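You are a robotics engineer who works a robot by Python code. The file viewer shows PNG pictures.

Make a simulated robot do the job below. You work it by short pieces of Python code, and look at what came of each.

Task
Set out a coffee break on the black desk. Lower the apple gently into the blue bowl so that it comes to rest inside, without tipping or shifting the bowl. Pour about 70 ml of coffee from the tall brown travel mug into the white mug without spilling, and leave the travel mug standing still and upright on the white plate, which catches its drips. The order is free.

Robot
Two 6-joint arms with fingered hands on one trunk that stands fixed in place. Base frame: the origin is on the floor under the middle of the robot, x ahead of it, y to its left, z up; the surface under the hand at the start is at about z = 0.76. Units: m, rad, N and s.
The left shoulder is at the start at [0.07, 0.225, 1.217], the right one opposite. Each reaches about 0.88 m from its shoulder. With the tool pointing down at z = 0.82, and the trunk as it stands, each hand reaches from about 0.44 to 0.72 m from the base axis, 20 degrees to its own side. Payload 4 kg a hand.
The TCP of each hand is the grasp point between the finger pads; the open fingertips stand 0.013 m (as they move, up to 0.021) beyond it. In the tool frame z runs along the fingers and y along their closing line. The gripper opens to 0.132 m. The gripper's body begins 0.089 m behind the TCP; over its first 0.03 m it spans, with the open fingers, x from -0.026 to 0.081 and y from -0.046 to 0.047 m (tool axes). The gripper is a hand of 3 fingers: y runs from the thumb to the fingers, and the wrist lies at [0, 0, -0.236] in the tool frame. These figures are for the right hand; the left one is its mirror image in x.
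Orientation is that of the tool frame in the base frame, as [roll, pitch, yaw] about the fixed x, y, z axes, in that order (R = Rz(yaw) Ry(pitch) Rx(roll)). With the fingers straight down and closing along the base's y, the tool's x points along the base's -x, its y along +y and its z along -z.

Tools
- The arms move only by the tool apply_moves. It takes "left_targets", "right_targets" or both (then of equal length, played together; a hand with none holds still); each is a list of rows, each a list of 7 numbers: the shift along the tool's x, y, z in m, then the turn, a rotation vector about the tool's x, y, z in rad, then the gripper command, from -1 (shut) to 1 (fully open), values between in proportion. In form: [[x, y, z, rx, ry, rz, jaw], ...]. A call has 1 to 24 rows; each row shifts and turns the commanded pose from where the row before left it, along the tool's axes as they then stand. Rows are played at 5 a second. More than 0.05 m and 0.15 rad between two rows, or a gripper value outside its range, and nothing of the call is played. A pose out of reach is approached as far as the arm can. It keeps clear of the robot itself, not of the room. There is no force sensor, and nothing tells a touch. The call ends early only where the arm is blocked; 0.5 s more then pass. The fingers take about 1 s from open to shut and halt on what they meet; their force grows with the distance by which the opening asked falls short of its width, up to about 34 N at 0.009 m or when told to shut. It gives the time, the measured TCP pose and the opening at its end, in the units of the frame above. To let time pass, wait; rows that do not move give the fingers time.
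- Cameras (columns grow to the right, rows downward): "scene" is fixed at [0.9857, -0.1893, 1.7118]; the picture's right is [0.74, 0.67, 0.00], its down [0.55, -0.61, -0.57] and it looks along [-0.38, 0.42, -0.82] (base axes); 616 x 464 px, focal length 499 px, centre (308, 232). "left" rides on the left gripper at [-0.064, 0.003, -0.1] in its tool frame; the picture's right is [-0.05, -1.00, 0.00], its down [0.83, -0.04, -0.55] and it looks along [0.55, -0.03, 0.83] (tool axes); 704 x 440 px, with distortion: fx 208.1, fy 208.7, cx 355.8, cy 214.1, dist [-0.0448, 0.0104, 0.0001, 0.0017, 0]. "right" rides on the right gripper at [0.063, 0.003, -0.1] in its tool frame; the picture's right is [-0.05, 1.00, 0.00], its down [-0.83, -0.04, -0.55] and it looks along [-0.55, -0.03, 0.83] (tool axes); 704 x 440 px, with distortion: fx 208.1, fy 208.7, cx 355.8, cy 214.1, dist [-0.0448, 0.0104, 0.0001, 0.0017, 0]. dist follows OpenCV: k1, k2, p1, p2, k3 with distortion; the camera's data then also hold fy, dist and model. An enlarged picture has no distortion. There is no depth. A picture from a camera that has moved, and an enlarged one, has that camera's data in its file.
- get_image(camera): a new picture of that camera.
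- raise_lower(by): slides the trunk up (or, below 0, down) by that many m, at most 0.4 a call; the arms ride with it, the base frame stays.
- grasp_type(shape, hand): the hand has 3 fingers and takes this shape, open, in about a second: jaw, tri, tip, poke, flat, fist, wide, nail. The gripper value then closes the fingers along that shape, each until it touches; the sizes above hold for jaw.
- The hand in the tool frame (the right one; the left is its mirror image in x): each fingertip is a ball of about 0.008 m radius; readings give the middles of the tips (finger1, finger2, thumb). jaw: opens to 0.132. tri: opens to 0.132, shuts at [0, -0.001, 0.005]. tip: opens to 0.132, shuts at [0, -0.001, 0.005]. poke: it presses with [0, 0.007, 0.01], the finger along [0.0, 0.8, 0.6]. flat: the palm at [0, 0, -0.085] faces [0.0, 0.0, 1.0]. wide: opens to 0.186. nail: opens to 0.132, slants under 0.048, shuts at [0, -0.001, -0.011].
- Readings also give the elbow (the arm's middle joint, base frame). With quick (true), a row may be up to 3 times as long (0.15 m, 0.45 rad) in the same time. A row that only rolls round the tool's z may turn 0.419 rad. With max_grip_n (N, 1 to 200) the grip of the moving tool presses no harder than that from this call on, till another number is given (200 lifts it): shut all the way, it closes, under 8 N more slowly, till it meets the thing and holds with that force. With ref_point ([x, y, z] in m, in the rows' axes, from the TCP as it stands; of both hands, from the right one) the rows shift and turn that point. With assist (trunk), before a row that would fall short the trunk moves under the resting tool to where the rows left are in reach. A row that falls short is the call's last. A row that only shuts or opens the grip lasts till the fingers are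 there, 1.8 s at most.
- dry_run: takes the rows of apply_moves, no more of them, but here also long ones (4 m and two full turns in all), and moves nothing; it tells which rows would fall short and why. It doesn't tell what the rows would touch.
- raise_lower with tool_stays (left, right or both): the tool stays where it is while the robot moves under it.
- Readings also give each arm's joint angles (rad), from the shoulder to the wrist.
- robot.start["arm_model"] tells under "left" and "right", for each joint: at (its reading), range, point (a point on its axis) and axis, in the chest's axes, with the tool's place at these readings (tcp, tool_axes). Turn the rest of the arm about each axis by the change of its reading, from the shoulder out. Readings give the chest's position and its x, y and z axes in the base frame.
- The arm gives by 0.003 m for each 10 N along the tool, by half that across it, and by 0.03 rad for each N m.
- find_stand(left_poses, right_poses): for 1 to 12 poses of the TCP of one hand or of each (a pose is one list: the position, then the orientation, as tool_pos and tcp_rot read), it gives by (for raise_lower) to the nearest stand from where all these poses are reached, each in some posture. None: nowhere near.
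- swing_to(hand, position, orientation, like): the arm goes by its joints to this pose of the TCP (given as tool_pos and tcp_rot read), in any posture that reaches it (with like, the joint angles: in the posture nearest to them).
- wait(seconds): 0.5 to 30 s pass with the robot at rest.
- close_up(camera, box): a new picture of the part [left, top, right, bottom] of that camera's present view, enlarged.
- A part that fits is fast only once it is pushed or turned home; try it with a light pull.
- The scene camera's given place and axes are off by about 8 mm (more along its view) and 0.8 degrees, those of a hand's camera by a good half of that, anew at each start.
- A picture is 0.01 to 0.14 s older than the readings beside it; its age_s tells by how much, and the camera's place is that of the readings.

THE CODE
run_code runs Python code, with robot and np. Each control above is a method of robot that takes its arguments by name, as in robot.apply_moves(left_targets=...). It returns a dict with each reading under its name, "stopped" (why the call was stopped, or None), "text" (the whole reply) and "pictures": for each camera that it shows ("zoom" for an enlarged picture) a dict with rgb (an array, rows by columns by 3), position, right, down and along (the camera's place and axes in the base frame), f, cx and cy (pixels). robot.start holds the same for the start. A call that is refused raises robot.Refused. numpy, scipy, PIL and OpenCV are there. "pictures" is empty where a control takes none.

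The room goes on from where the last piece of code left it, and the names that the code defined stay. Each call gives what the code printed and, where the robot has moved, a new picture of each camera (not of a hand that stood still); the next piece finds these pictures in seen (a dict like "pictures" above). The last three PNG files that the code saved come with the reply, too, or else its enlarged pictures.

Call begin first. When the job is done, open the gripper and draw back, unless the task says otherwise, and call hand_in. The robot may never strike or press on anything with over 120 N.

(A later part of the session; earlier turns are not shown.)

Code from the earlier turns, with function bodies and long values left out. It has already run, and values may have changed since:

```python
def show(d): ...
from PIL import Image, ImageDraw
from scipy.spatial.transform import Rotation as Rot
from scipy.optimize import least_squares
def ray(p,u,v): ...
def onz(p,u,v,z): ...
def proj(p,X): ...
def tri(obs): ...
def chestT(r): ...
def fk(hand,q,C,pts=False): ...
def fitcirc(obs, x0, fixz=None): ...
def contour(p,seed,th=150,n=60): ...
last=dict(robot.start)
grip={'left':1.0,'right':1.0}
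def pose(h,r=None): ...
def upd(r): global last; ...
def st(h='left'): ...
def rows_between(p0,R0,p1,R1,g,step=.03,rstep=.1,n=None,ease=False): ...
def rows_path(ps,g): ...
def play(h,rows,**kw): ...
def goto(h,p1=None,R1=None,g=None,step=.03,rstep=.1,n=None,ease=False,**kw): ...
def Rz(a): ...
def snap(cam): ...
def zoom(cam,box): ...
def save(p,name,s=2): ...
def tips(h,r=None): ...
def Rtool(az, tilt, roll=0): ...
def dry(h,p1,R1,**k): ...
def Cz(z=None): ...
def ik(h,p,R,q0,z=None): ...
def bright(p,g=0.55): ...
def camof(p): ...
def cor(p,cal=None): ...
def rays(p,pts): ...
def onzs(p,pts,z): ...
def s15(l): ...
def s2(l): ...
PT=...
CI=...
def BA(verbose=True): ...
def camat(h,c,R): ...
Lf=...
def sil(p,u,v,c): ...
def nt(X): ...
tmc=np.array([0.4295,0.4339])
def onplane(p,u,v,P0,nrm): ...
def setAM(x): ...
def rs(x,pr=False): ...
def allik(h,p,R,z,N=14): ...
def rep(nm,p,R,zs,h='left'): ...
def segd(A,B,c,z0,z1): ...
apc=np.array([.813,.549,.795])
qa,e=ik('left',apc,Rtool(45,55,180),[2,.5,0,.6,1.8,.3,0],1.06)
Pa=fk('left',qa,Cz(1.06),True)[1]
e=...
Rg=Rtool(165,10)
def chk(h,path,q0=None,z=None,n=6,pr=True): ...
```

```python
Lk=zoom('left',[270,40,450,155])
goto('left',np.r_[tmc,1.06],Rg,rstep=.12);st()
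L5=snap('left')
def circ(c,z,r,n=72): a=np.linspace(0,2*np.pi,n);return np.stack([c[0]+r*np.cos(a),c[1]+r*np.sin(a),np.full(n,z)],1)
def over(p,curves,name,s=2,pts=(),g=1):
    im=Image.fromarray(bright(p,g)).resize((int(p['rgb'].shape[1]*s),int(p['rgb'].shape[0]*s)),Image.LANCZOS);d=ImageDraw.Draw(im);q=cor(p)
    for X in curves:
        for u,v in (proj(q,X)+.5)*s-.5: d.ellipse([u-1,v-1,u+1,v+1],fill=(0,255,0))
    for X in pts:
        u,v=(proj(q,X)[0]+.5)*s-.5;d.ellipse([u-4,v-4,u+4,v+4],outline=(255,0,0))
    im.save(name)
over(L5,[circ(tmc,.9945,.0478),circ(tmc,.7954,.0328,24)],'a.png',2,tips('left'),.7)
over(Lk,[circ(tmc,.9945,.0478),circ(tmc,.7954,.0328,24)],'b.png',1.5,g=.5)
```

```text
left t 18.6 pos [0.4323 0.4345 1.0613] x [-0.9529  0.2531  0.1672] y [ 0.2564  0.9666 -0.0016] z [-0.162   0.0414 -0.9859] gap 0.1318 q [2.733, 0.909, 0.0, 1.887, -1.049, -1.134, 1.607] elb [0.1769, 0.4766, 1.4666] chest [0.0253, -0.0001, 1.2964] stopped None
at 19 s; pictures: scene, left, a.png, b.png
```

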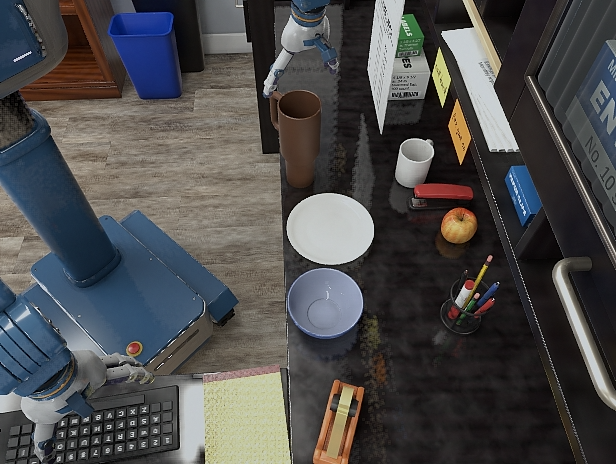

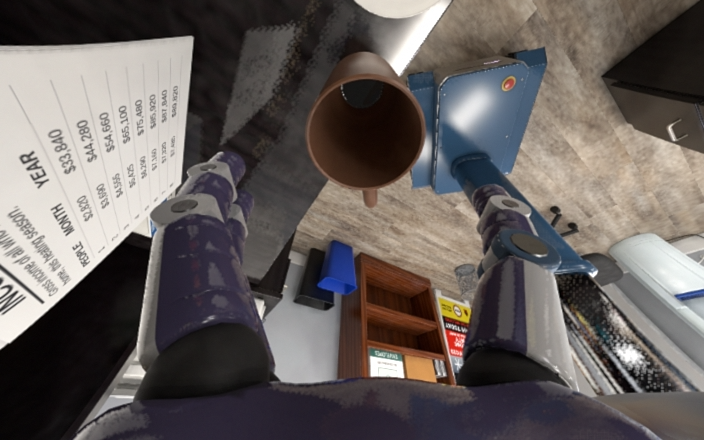

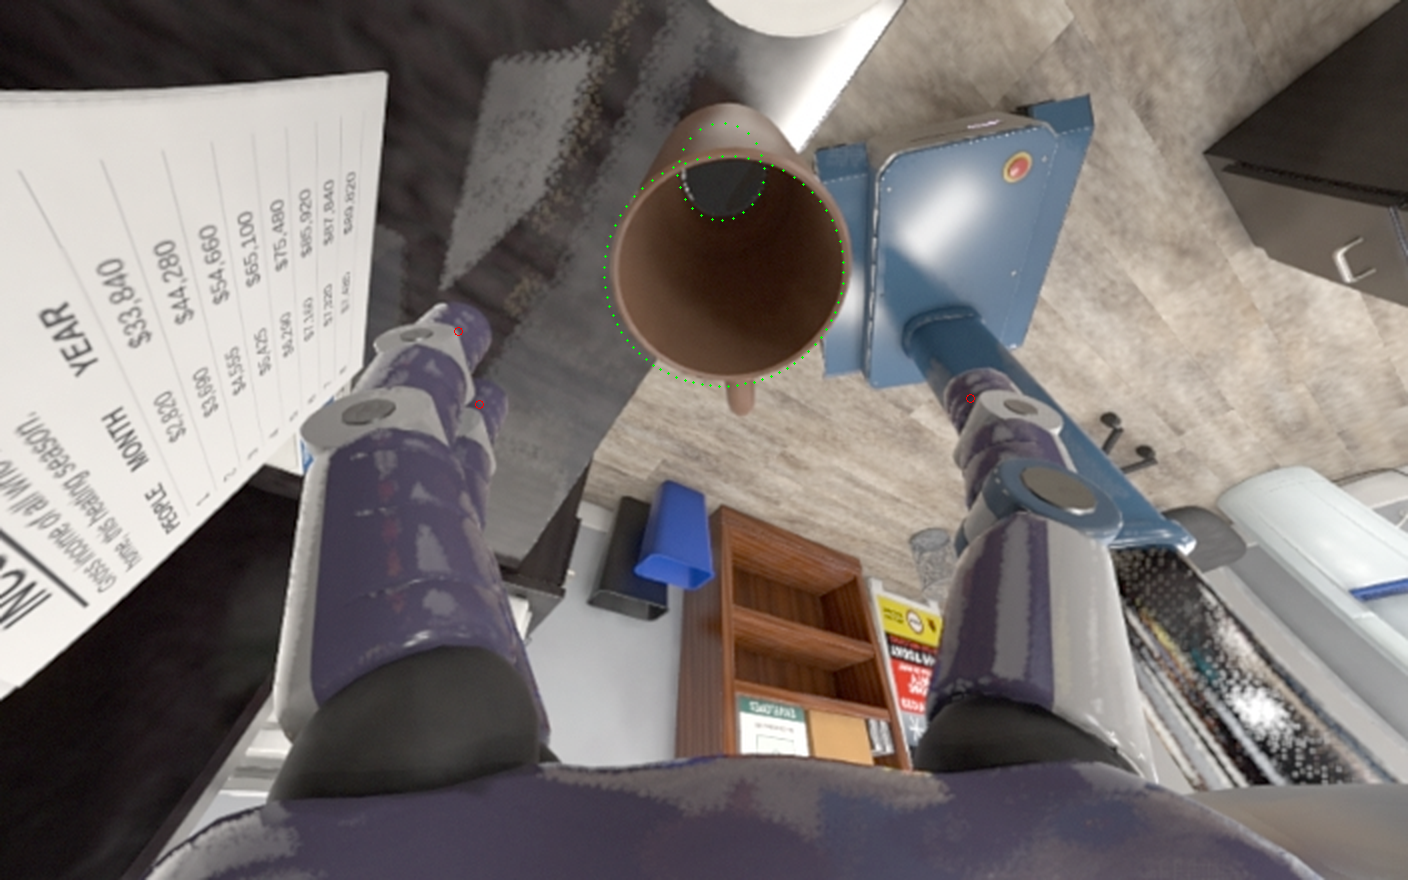

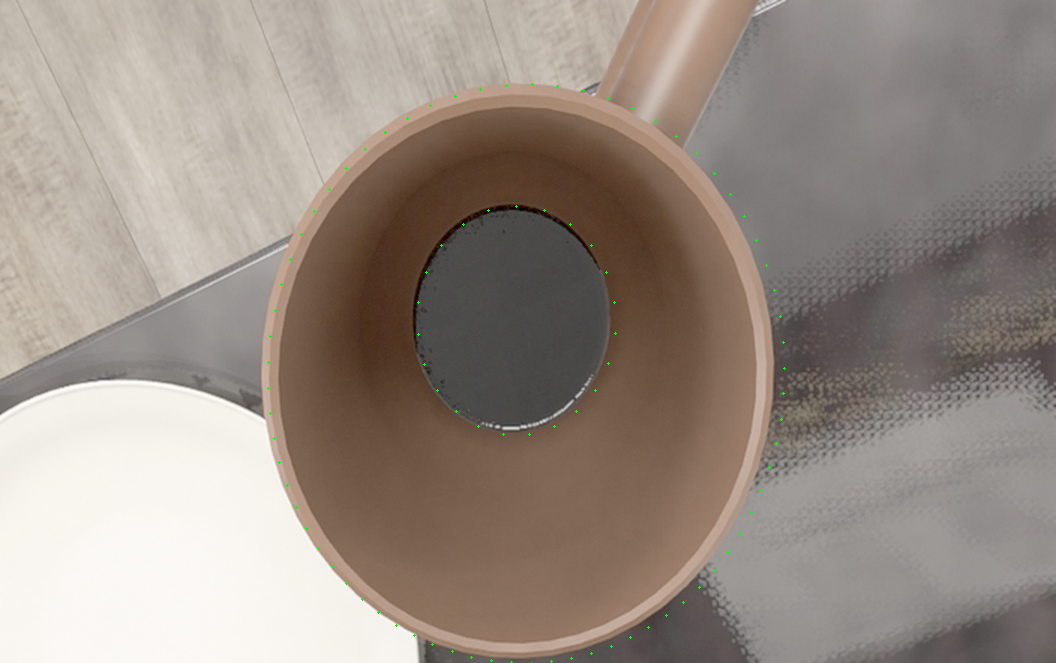

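```python
Ll=zoom('left',[246,45,486,195]);save(bright(Ll,.55),'a.png',1.5)
```

```text
at 19 s; pictures: a.png
```

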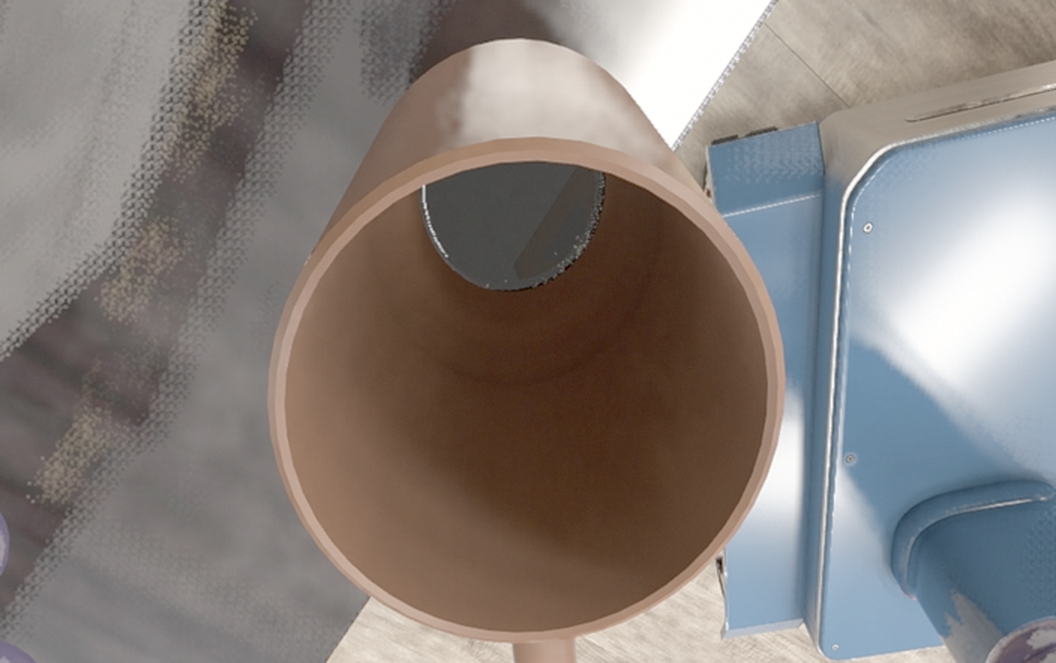

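```python
CI['tm'][0].append((Ll,s15([(268,400),(285,310),(345,215),(430,157),(530,137),(630,157),(710,205),(765,290),(785,395),(765,495),(705,577),(620,630),(520,643),(420,625),(340,572),(287,495)])))
CI['tm'][0].append((Lk,s15([(262,375),(285,250),(345,155),(430,98),(520,83),(610,100),(690,155),(750,250),(774,375),(752,500),(690,595),(610,645),(520,659),(425,642),(345,590),(285,495)])))
CI['cof'][0].append((Lk,s15([(413,318),(427,260),(465,219),(512,205),(560,219),(597,260),(611,318),(598,375),(560,416),(512,431),(465,416),(427,375)])))
CI['cof'][0].append((Ll,s15([(420,190),(432,238),(465,277),(512,291),(560,276),(594,235),(606,185)])))
PT['sheet'].append((L5,193,36))
P,Cc=BA()
# inner step ring
print('ring',fitcirc([(cor(Ll),s15([(420,345),(470,378),(520,385),(580,370),(630,320),(655,255)])),(cor(Lk),s15([(360,300),(385,225),(440,172),(512,150),(590,175),(645,235)])),(cor(Lf),s15([(388,290),(405,205),(455,140),(530,116),(600,140)]))],[.43,.434,.85,.043]))
tmc=Cc['tm'][:2].copy()
```

```text
o_bn [0.8389 0.3071 1.2068] n 0.810 t 0.376 [0.1 0.1]
o_bf [0.7862 0.3606 1.2067] n 0.811 t 0.301 [0.2 0.6]
o_tn [0.8393 0.308  1.2562] n 0.811 t 0.376 [0.4 0.9]
o_tf [0.7864 0.3608 1.2561] n 0.811 t 0.301 [0.3 0.6]
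y_bn [0.7579 0.3878 1.2069] n 0.810 t 0.262 [0.1 0.2]
y_bf [0.7052 0.4416 1.2072] n 0.811 t 0.186 [0.3 1. ]
y_tn [0.7582 0.3876 1.2561] n 0.810 t 0.262 [0.4 2.7]
y_tf [0.7051 0.4409 1.2566] n 0.810 t 0.187 [0.1 0.1]
sheet [0.5319 0.619  0.8386] n 0.814 t -0.062 [0.5 0.5 2.8 1.  4.8]
stem [0.8113 0.5517 0.8274] n 0.964 t 0.184 [0.3 0.7 0.2 0.5]
crack [0.6332 0.6524 0.8415] n 0.909 t -0.014 [0.6 0.9 0.2 0.5 1. ]
kn [ 0.0688 -0.5688]
kn [ 0.2542 -0.7567]
kn [ 0.563  -0.8281]
kn [ 0.4837 -0.7366]
kn [-0.8589 -0.6383]
plate [0.5932 0.3538 0.7815 0.0992] [0.3 0.5 0.5]
bowl [0.7196 0.1849 0.8294 0.0745] [0.3 1.4 0.6]
mug [0.6342 0.618  0.8548 0.0403] [0.2 0.7 0.6 0.7 1.2]
tm [0.4309 0.4323 0.9954 0.0475] [0.4 1.  1.6 1.5 1.2 1.5]
cof [0.43   0.4322 0.7926 0.0329] [1.  0.4 0.5 0.6]
{'scene': array([ 0.0012,  0.0127,  0.0078,  0.0088, -0.0065,  0.008 ]), 'left': array([-0.0034,  0.0051, -0.0069, -0.0051,  0.0078,  0.0026]), 'right': array([-0., -0.,  0.,  0.,  0., -0.])}
ring (array([0.4299, 0.4315, 0.8551, 0.0435]), np.float64(0.0005036289572552967))
at 19 s; pictures: none, as the robot has not moved
```

```python
goto('left',np.r_[tmc,1.02],Rg,step=.015);st()
goto('left',np.r_[tmc,0.965],Rg,step=.012);st()
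z=zoom('scene',[240,30,360,150])
```

```text
left t 19.7 pos [0.4276 0.4344 1.0195] x [-0.9505  0.2565  0.1751] y [ 0.2601  0.9656 -0.0026] z [-0.1697  0.0431 -0.9845] gap 0.1318 q [2.618, 0.902, 0.0, 1.887, -1.08, -1.03, 1.627] elb [0.1923, 0.4785, 1.4556] chest [0.0255, 0.0001, 1.2964] stopped None
left t 21.1 pos [0.4332 0.4295 0.9644] x [-0.9494  0.2593  0.1771] y [0.2644 0.9644 0.0055] z [-0.1693  0.052  -0.9842] gap 0.1318 q [2.419, 0.808, 0.0, 1.843, -1.042, -0.841, 1.625] elb [0.2387, 0.4568, 1.4422] chest [0.026, -0.0002, 1.2964] stopped None
at 21 s; pictures: scene, left, 050_zoom.png
```

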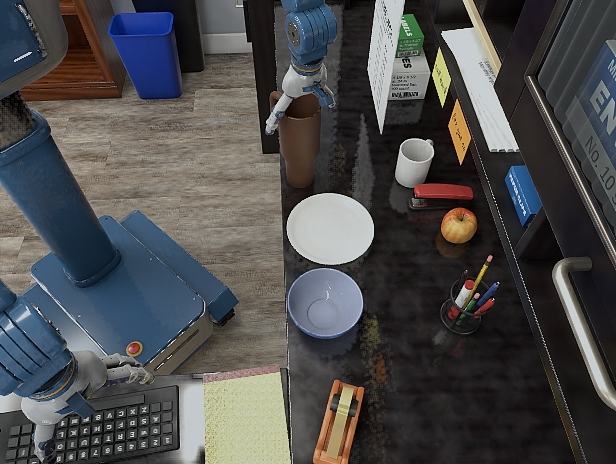

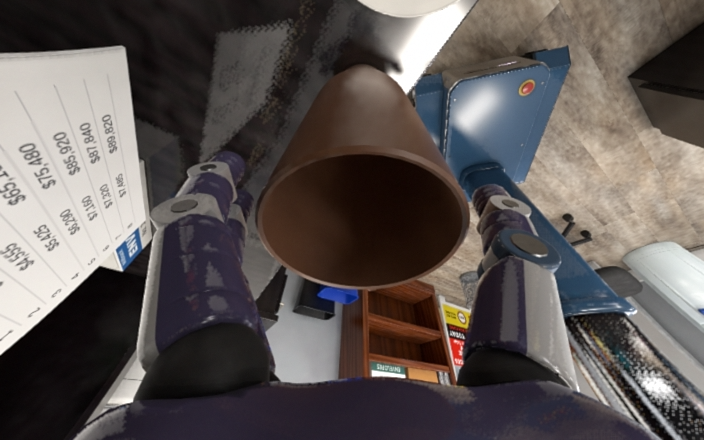

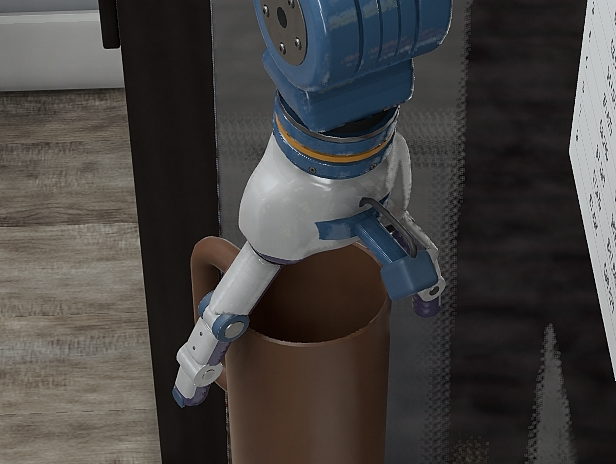

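```python
r=play('left',[[0,0,0,0,0,0,1]]*3);st()
upd(robot.wait(seconds=.5));st()
CMD={h:pose(h) for h in('left','right')}
def go(h,p1=None,R1=None,g=None,step=.03,rstep=.1,n=None,ease=False,hold=0,**kw):
    p0,R0=CMD[h]
    p1=p0 if p1 is None else np.array(p1,float);R1=R0 if R1 is None else R1
    if g is not None: grip[h]=g
    r=play(h,rows_between(p0,R0,p1,R1,grip[h],step,rstep,n,ease)+[[0,0,0,0,0,0,grip[h]]]*hold,**kw)
    CMD[h]=(p1,R1) if not r['stopped'] else pose(h)
    p,R=pose(h);print('  err mm',np.round(1000*(p-p1),1),'mrad',np.round(1000*Rot.from_matrix(R@R1.T).as_rotvec(),1),'gap',last[h+'_finger_gap'],'q',last[h+'_joint angles'],'t',last['clock'])
    return r
def resync(h): CMD[h]=pose(h)
go('left',np.r_[tmc,0.965],Rg,hold=2)
```

```text
left t 21.7 pos [0.4329 0.4295 0.9648] x [-0.9501  0.2574  0.1761] y [0.2625 0.9649 0.0055] z [-0.1685  0.0514 -0.9844] gap 0.1318 q [2.421, 0.812, 0.0, 1.845, -1.045, -0.841, 1.625] elb [0.2394, 0.4577, 1.4425] chest [0.0256, -0.0002, 1.2964] stopped None
left t 22.2 pos [0.4329 0.4295 0.9648] x [-0.9501  0.2574  0.1761] y [0.2625 0.9649 0.0055] z [-0.1685  0.0514 -0.9844] gap 0.1318 q [2.421, 0.812, 0.0, 1.845, -1.045, -0.841, 1.625] elb [0.2394, 0.4577, 1.4425] chest [0.0255, -0.0001, 1.2964] stopped None
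  err mm [0.7 1.3 1.8] mrad [-2.3  1.1  3.7] gap 0.1318 q [2.431, 0.836, 0.0, 1.843, -1.054, -0.859, 1.621] t 23.1
at 23 s; pictures: scene
```

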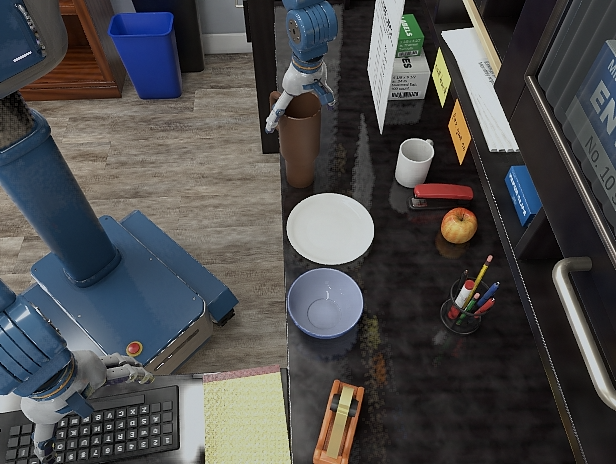

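```python
def gg(w): return float(np.clip(2*w/0.132-1,-1,1))
go('left',g=gg(.108),hold=1);print(last['left_fingertips'])
L6=snap('left');over(L6,[circ(tmc,.9954,.0475)],'a.png',2,tips('left'),.7)
```

```text
err mm [0.6 1.7 1.7] mrad [-2.3  1.1  3.7] gap 0.1029 q [2.431, 0.836, 0.0, 1.841, -1.054, -0.859, 1.621] t 24.8
[[-0.0116, 0.0619, 0.0061], [0.0116, 0.0611, 0.0044], [0.0004, -0.0652, 0.0032]]
at 25 s; pictures: scene, left, a.png
```

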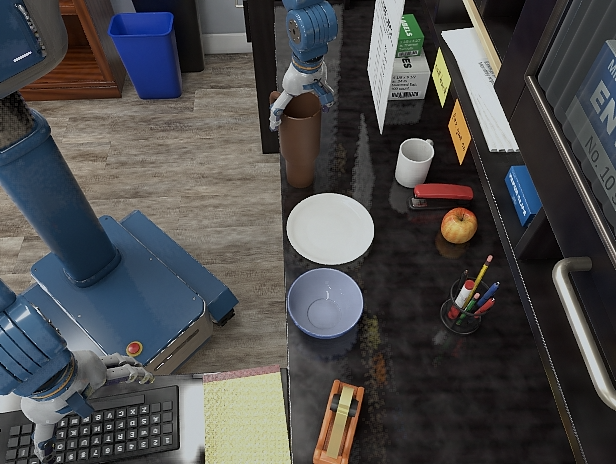

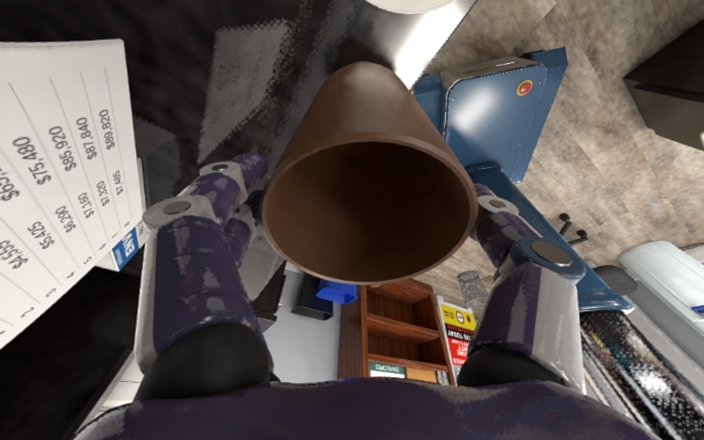

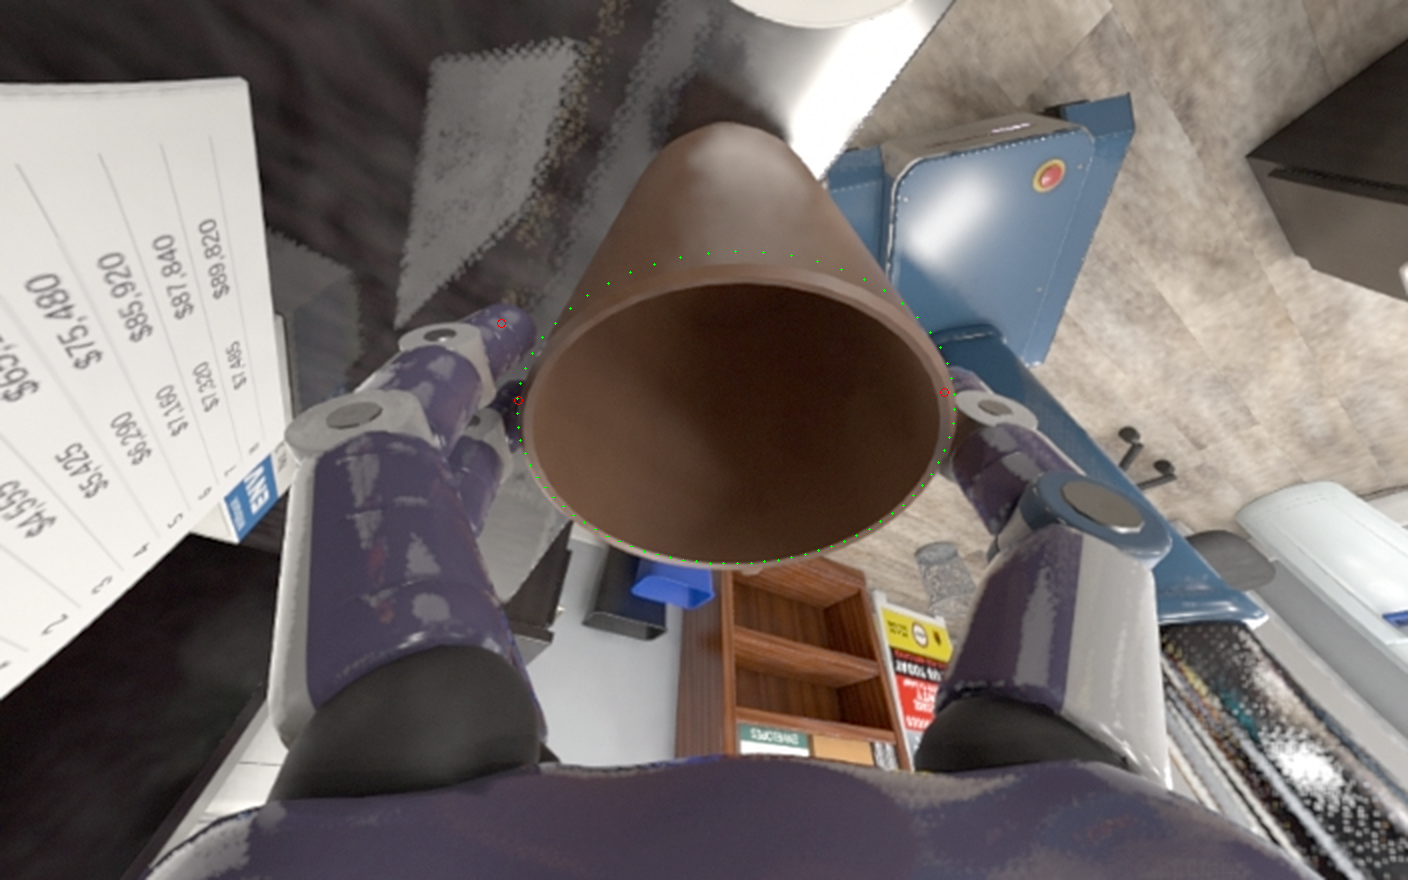

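```python
go('left',g=gg(.098),max_grip_n=25)
go('left',g=gg(.08),hold=2);print(last['left_fingertips'])
Sh=zoom('scene',[240,70,360,200])
go('left',np.r_[tmc,0.977],step=.004,hold=1);print(last['left_fingertips'])
Si=zoom('scene',[240,70,360,200])
save(np.hstack([Sh['rgb'],Si['rgb']]),'a.png',1.2)
```

```text
err mm [0.6 1.6 1.7] mrad [-2.3  1.1  3.7] gap 0.0947 q [2.431, 0.836, 0.0, 1.843, -1.054, -0.859, 1.621] t 26.1
  err mm [0.5 1.4 1.7] mrad [-0.4  0.6  3.3] gap 0.0833 q [2.431, 0.834, 0.0, 1.843, -1.056, -0.857, 1.623] t 27.6
[[-0.0127, 0.051, 0.0045], [0.0123, 0.0486, 0.0047], [-0.0002, -0.0514, 0.0033]]
  err mm [1.7 1.1 0.6] mrad [-2.6  0.1  3.7] gap 0.0837 q [2.471, 0.845, 0.0, 1.852, -1.056, -0.892, 1.621] t 28.8
[[-0.0127, 0.051, 0.0045], [0.0123, 0.0486, 0.0047], [-0.0002, -0.0514, 0.0033]]
at 29 s; pictures: scene, left, a.png
```

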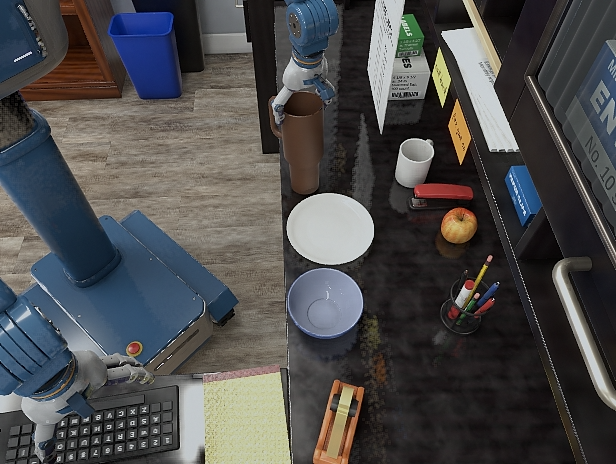

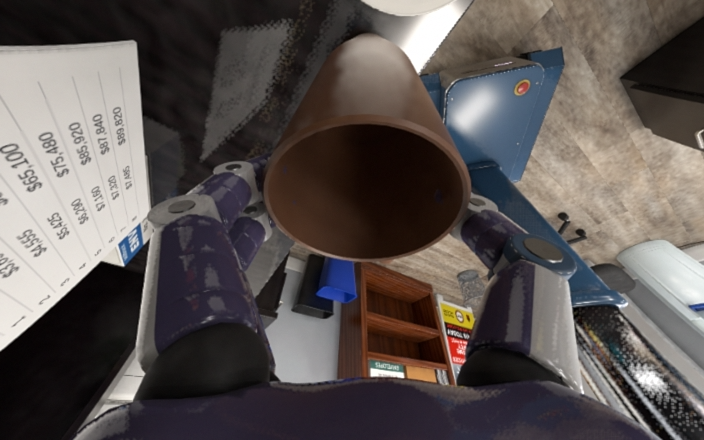

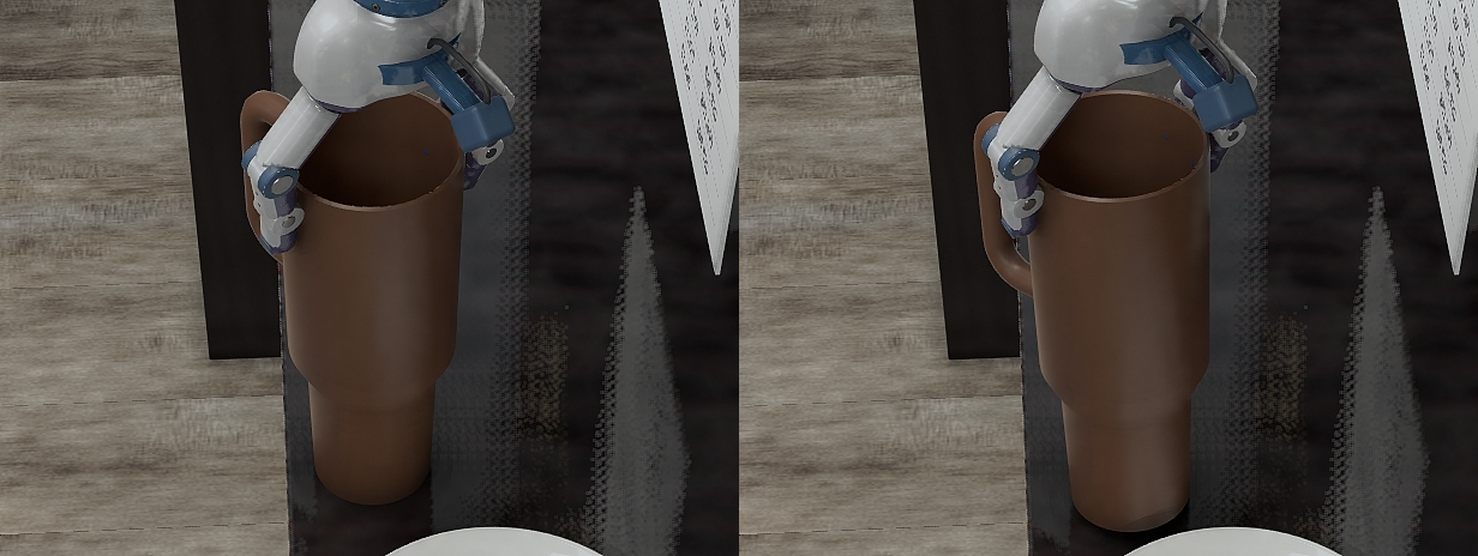

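```python
L7=snap('left');Lm=zoom('left',[200,20,540,280])
save(bright(Lm,.6),'a.png',1.5);save(bright(Si,.6),'b.png',2)
print(r['text'][:300])
```

```text
clock: 21.7
left_tool_pos: [0.4329, 0.4295, 0.9648]
left_tcp_rot: [3.136, -0.177, 2.877]
left_finger_gap: 0.1318
left_shape: jaw
left_fingertips: [[-0.0115, 0.074, 0.0048], [0.0119, 0.0739, 0.0048], [0.0002, -0.0751, 0.0037]]
left_joint angles: [2.421, 0.812, 0.0, 1.845, -1.045, -0.841, 1.625]
left_
at 29 s; pictures: a.png, b.png
```

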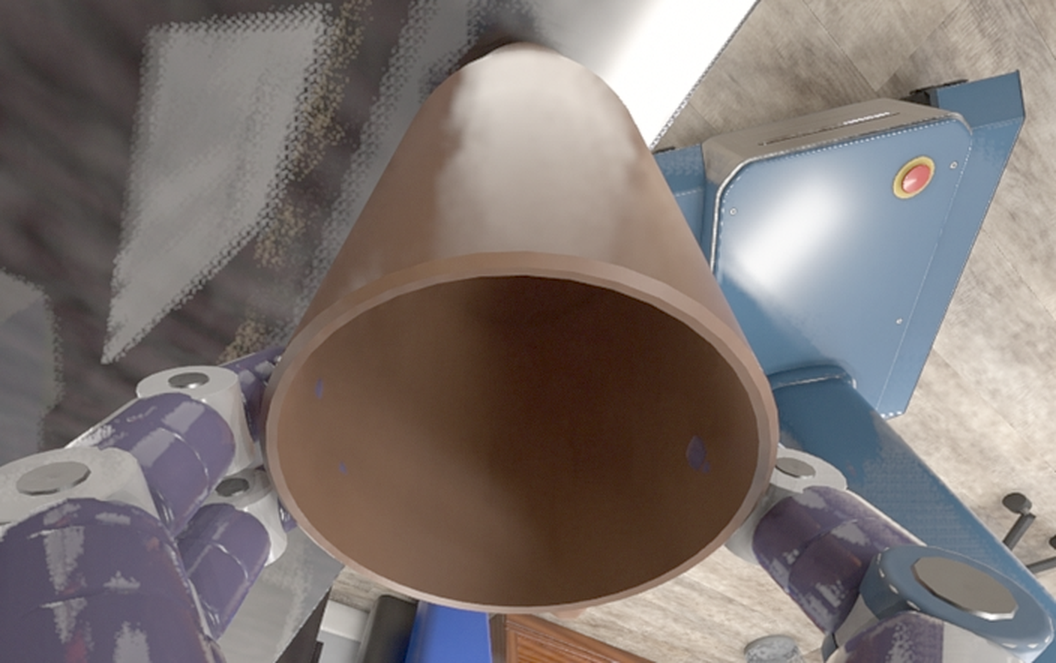

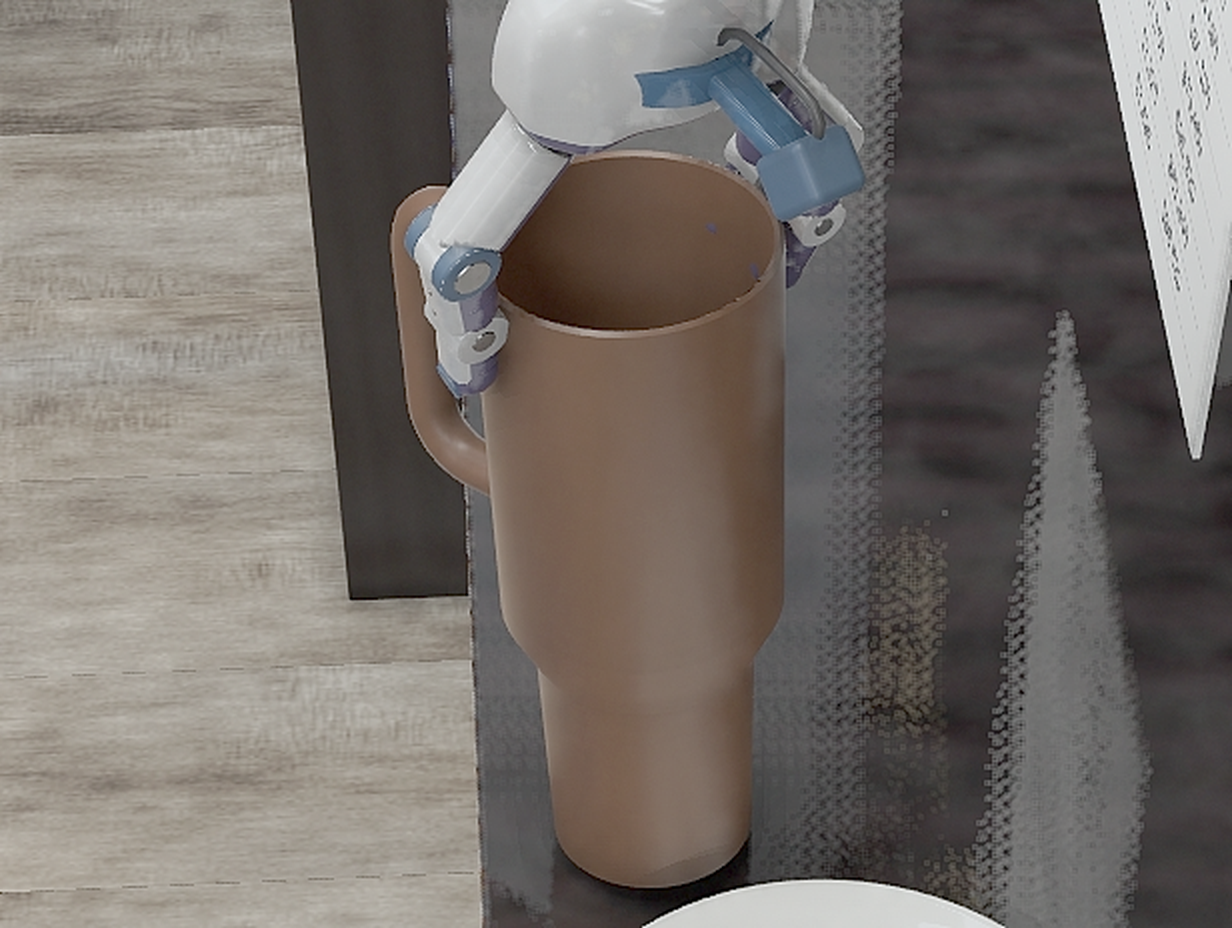

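```python
HM=0.2355
def prof(d): return np.interp(d,[0,.14,.165,HM],[.0472,.0464,.036,.0348])   # radius at depth d below the rim
def fitmug(rim,silh,base,x0,pr=True):
    def un(x):
        a=np.array([x[3],x[4],x[5]]);return x[:3],a/np.linalg.norm(a)
    def res(x):
        c,a=un(x);o=[np.linalg.norm(x[3:])-1]
        for lst,dep,rad in ((rim,0,.0474),(base,HM-.002,.0345)):
          for p,pts in lst:
            q=cor(p);d=rays(q,pts);cc=c-a*dep;s=((cc-q['position'])@a)/(d@a);X=q['position']+d*s[:,None]
            o+=list((np.linalg.norm(X-cc,axis=1)-rad)*np.abs(d@a)**.5)
        for p,pts in silh:
            q=cor(p)
            for d in rays(q,pts):
                nr=np.cross(d,a);nr/=np.linalg.norm(nr);dist=np.dot(c-q['position'],nr)
                s=np.linalg.lstsq(np.stack([d,a],1),c-q['position'],rcond=None)[0]
                o.append(abs(dist)-prof(s[1]))
        return np.array(o)
    s=least_squares(res,x0);c,a=un(s.x)
    if pr: print('rim',c,'axis',a,'tilt %.1f az %.0f'%(np.degrees(np.arccos(a[2])),np.degrees(np.arctan2(a[1],a[0]))),'base',c-a*HM,'lowest %.4f'%((c-a*HM)[2]-.0345*np.hypot(a[0],a[1])),'rms %.4f'%np.sqrt(np.mean(s.fun**2)))
    return c,a
c,a=fitmug([(Lm,s15([(266,440),(285,355),(350,292),(440,259),(525,252),(620,265),(710,310),(765,380),(779,445),(755,520),(690,577),(600,607),(520,614),(420,602),(340,565),(285,505)])),(Si,s2([(505,300),(550,327),(620,338),(700,325),(760,290),(783,240),(755,185),(700,158),(640,150)]))],
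 [(Si,s2([(485,410),(494,530),(501,600),(541,695),(548,760),(554,825),(786,320),(785,450),(784,590),(754,680),(752,750),(750,820)])),(Lm,s15([(318,290),(370,200),(415,120),(715,280),(680,210),(640,130)]))],
 [(Si,s2([(562,855),(595,880),(650,888),(705,877),(740,850)]))],[.43,.43,1,0,0,1])
p,R=pose('left');print(p,R.T@(c-p),R.T@a)
```

```text
rim [0.4343 0.4342 0.9985] axis [-0.1002  0.0592  0.9932] tilt 6.7 az 149 base [0.4579 0.4202 0.7646] lowest 0.7606 rms 0.0007
[0.4326 0.4334 0.9776] [ 0.0022  0.0011 -0.0209] [ 0.2823  0.0291 -0.9589]
at 29 s; pictures: none, as the robot has not moved
```

```python
p0=CMD['left'][0]
go('left',p0+[0.0205,-0.012,-0.003],n=8,ease=True,hold=1)
Si=zoom('scene',[250,80,370,210]);Lm=zoom('left',[200,20,540,280])
save(bright(Lm,.6),'a.png',1.5);save(bright(Si,.6),'b.png',2)
```

```text
err mm [-0.2  1.5  1.7] mrad [ 5.6 -4.1  7.1] gap 0.0831 q [2.402, 0.719, 0.0, 1.799, -0.915, -0.826, 1.573] t 31.0
at 31 s; pictures: scene, left, a.png, b.png
```

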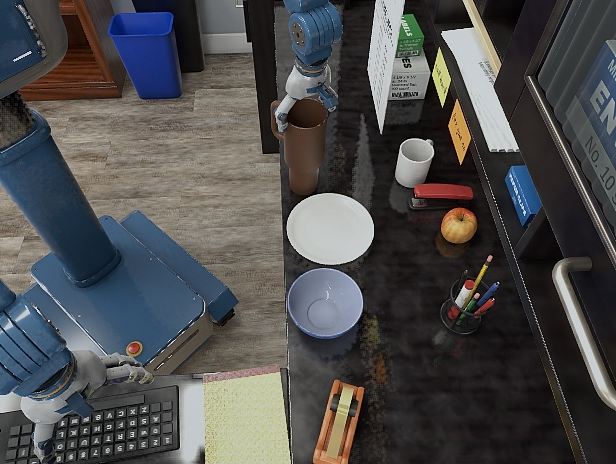

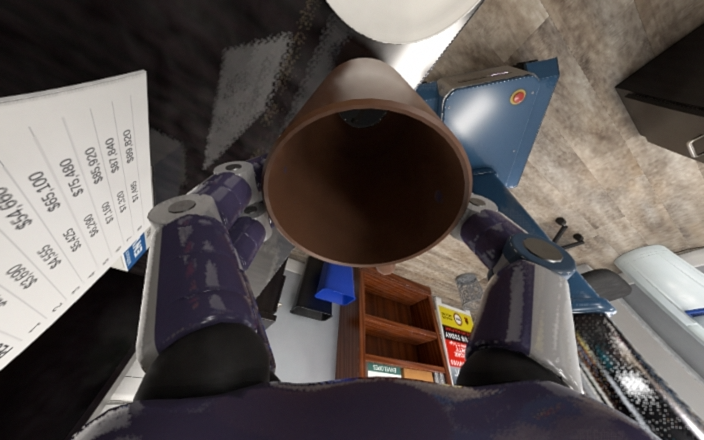

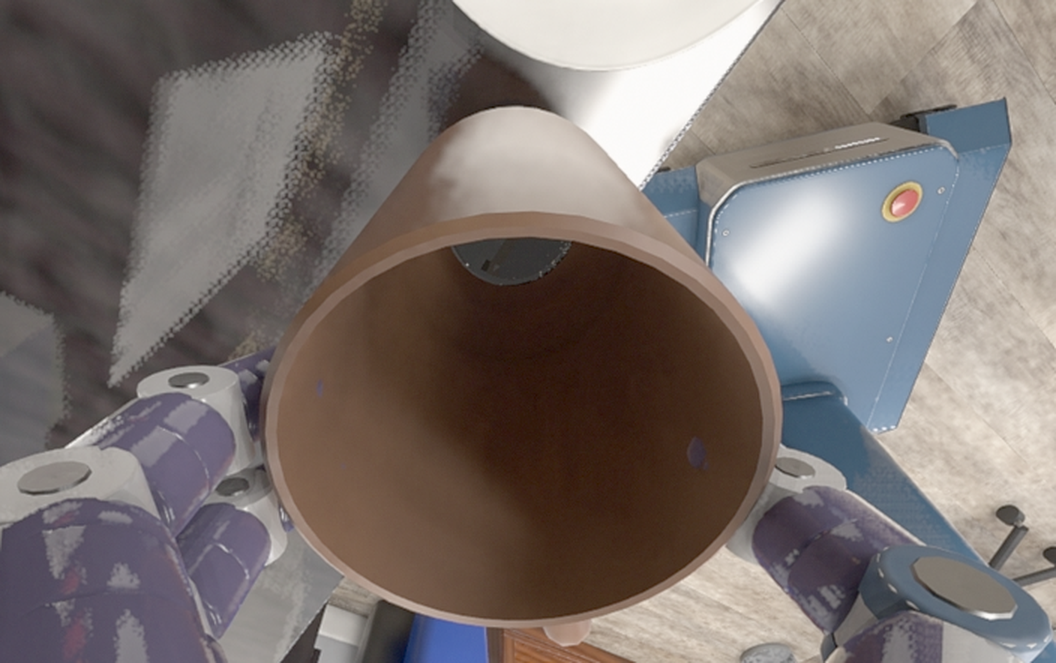

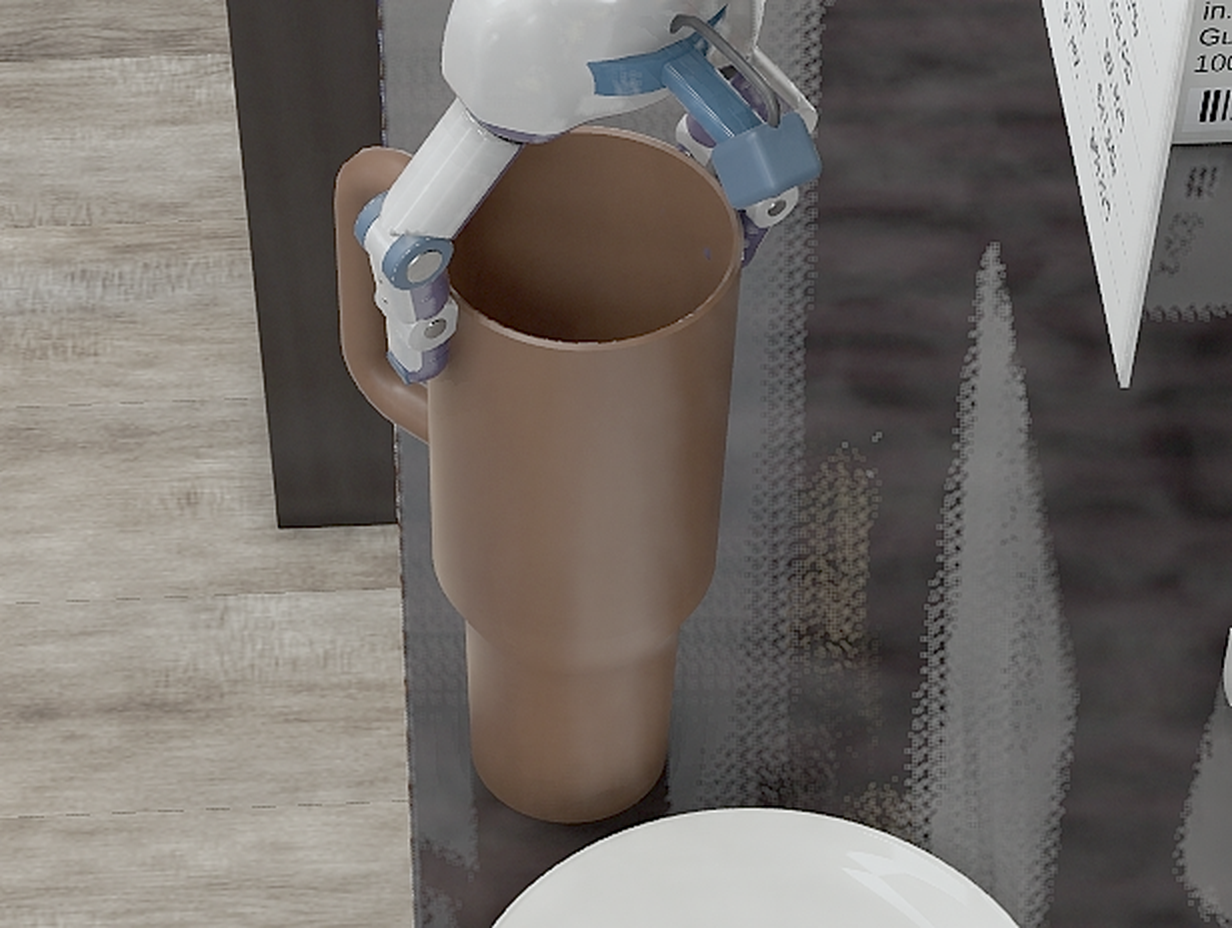

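```python
c,a=fitmug([(Lm,s15([(265,435),(283,340),(345,265),(430,222),(522,211),(615,222),(705,268),(763,345),(782,440),(760,520),(695,585),(605,620),(520,627),(425,615),(340,573),(285,508)])),(Si,s2([(460,305),(510,337),(580,350),(660,336),(718,298),(741,240),(715,178),(655,140),(590,127)]))],
 [(Si,s2([(429,400),(431,480),(433,560),(467,650),(470,700),(472,750),(737,310),(727,440),(716,565),(678,650),(673,700),(668,750)])),(Lm,s15([(330,270),(385,195),(715,262),(660,205)]))],
 [(Si,s2([(478,780),(510,810),(570,824),(625,812),(660,782)]))],[.45,.42,1,0,0,1])
p,R=pose('left');print(p,R.T@(c-p),R.T@a)
go('left',g=-1,hold=2,max_grip_n=25);print(last['left_fingertips'])
```

```text
rim [0.4581 0.4202 0.9977] axis [0.019  0.0049 0.9998] tilt 1.1 az 14 base [0.4536 0.4191 0.7622] lowest 0.7616 rms 0.0008
[0.4512 0.4218 0.9757] [-0.0032  0.0004 -0.0229] [ 0.1542  0.016  -0.9879]
  err mm [-0.1  2.   1.4] mrad [ 2.8 -3.4  3.6] gap 0.0809 q [2.398, 0.719, 0.0, 1.796, -0.909, -0.827, 1.564] t 31.7
[[-0.0127, 0.051, 0.0045], [0.0118, 0.0475, 0.0038], [-0.0001, -0.0508, 0.0046]]
at 32 s; pictures: scene
```

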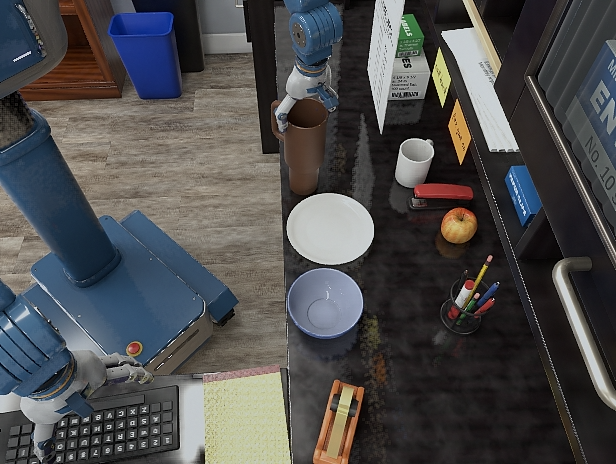

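```python
go('left',g=gg(.106),hold=1)
p0=CMD['left'][0]
go('left',[p0[0]+.0015,p0[1]-.001,.964],n=3,hold=1)
go('left',g=-1,hold=3,max_grip_n=34);print(last['left_fingertips'])
La1=snap('left');Sh=zoom('scene',[250,80,370,210])
p0=CMD['left'][0];ZG=p0[2]
go('left',p0+[0,0,.012],n=4,hold=2);print(last['left_fingertips'])
La2=snap('left');Si=zoom('scene',[250,80,370,210])
save(np.hstack([Sh['rgb'],Si['rgb']]),'a.png',1.2);save(np.hstack([bright(La1)[:320,200:540],bright(La2)[:320,200:540]]),'b.png',2)
```

```text
err mm [1.6 0.5 0.3] mrad [-2.4 -3.   4.5] gap 0.108 q [2.395, 0.723, 0.0, 1.794, -0.904, -0.824, 1.555] t 33.1
  err mm [-1.3  0.9  0.4] mrad [-2.4 -3.   4.5] gap 0.108 q [2.361, 0.707, 0.0, 1.782, -0.888, -0.796, 1.55] t 34.2
  err mm [-1.4  0.8  0.3] mrad [-1.5 -3.3  4.3] gap 0.082 q [2.361, 0.707, 0.0, 1.784, -0.892, -0.794, 1.553] t 36.2
[[-0.0124, 0.0505, 0.0043], [0.0118, 0.0499, 0.005], [0.0003, -0.0502, 0.0045]]
  err mm [0.2 0.9 1.6] mrad [-2.9 -4.9  4.5] gap 0.082 q [2.405, 0.717, 0.0, 1.796, -0.897, -0.827, 1.555] t 37.5
[[-0.0124, 0.0505, 0.0043], [0.0118, 0.0499, 0.005], [0.0003, -0.0502, 0.0045]]
at 38 s; pictures: scene, a.png, b.png
```

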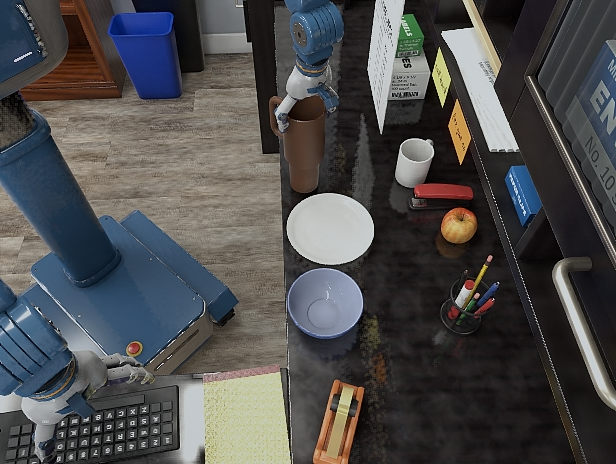

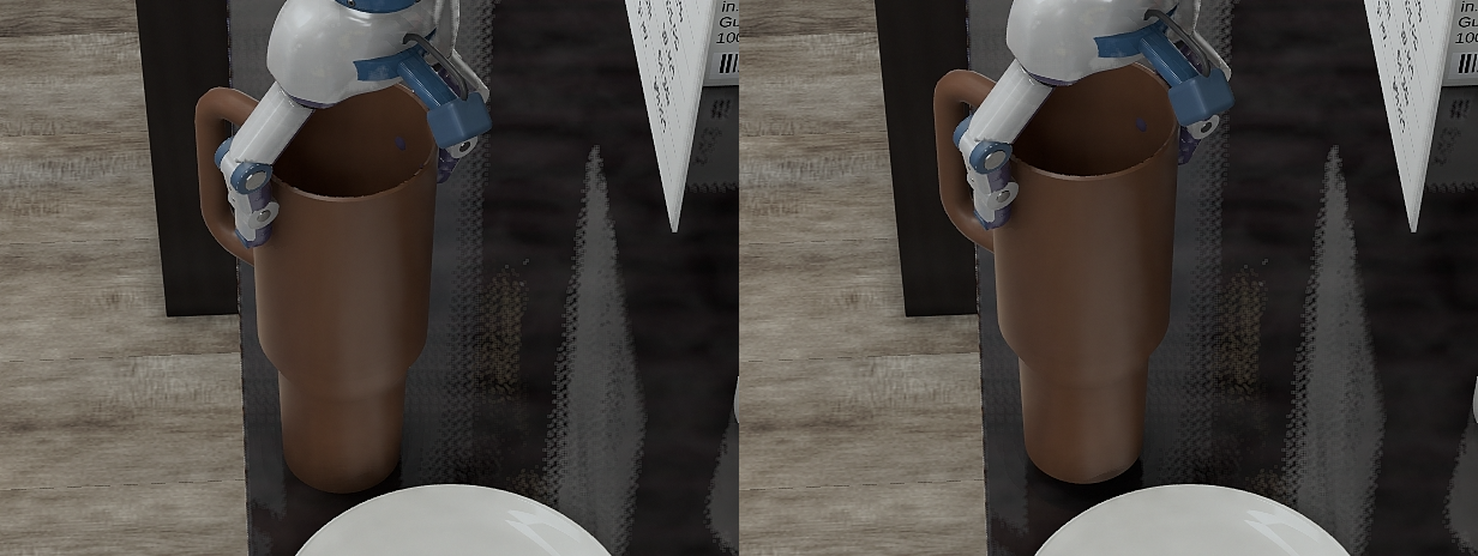

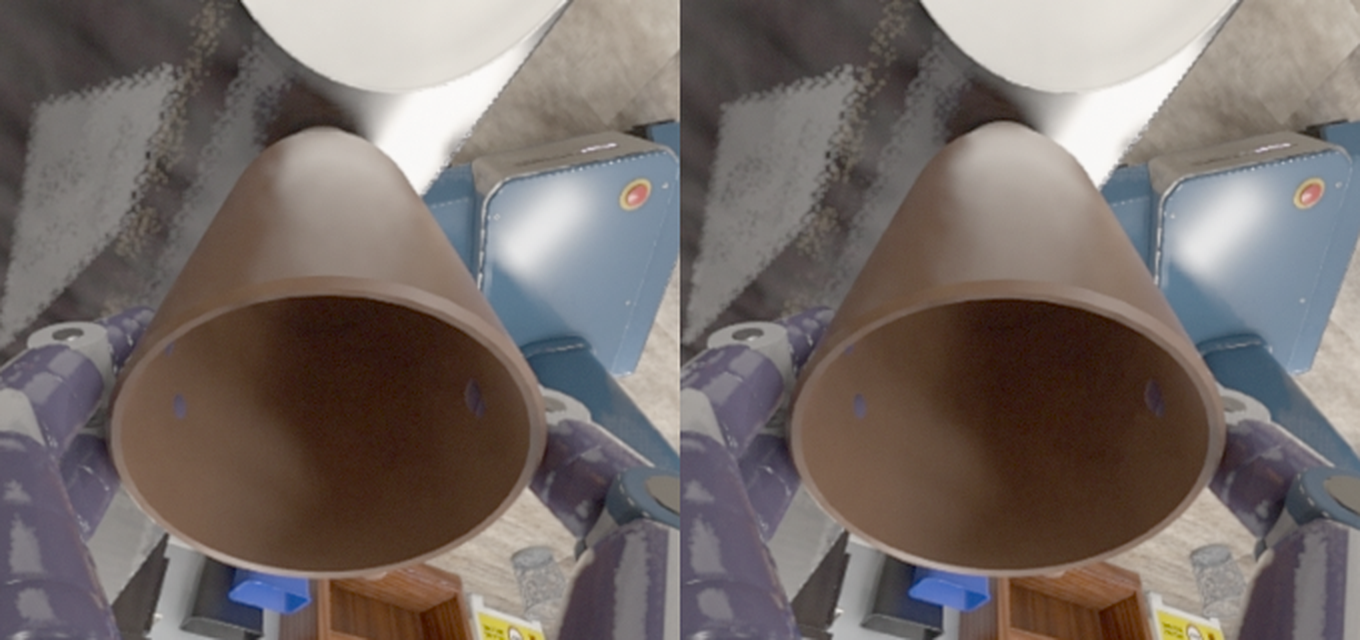

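```python
tmp=np.array([.44,.525])
if dry('left',np.r_[tmp,ZG+.014],Rg):
    go('left',np.r_[tmp,ZG+.014],step=.012,ease=True,hold=1)
    La3=snap('left');Si=zoom('scene',[270,30,390,170])
    save(Si,'a.png',1.5);save(np.hstack([bright(La2)[:320,200:540],bright(La3)[:320,200:540]]),'b.png',2)
```

```text
every row is in reach
left fingertips at the last pose, as now bent (base frame): [[0.463, 0.57, 0.971], [0.44, 0.576, 0.975], [0.426, 0.477, 0.974]]
  err mm [-0.3 -0.4  0.3] mrad [-1.5 -3.3  3.3] gap 0.0818 q [2.473, 1.016, 0.0, 1.607, -1.086, -1.03, 1.379] t 41.3
at 41 s; pictures: scene, left, a.png, b.png
```

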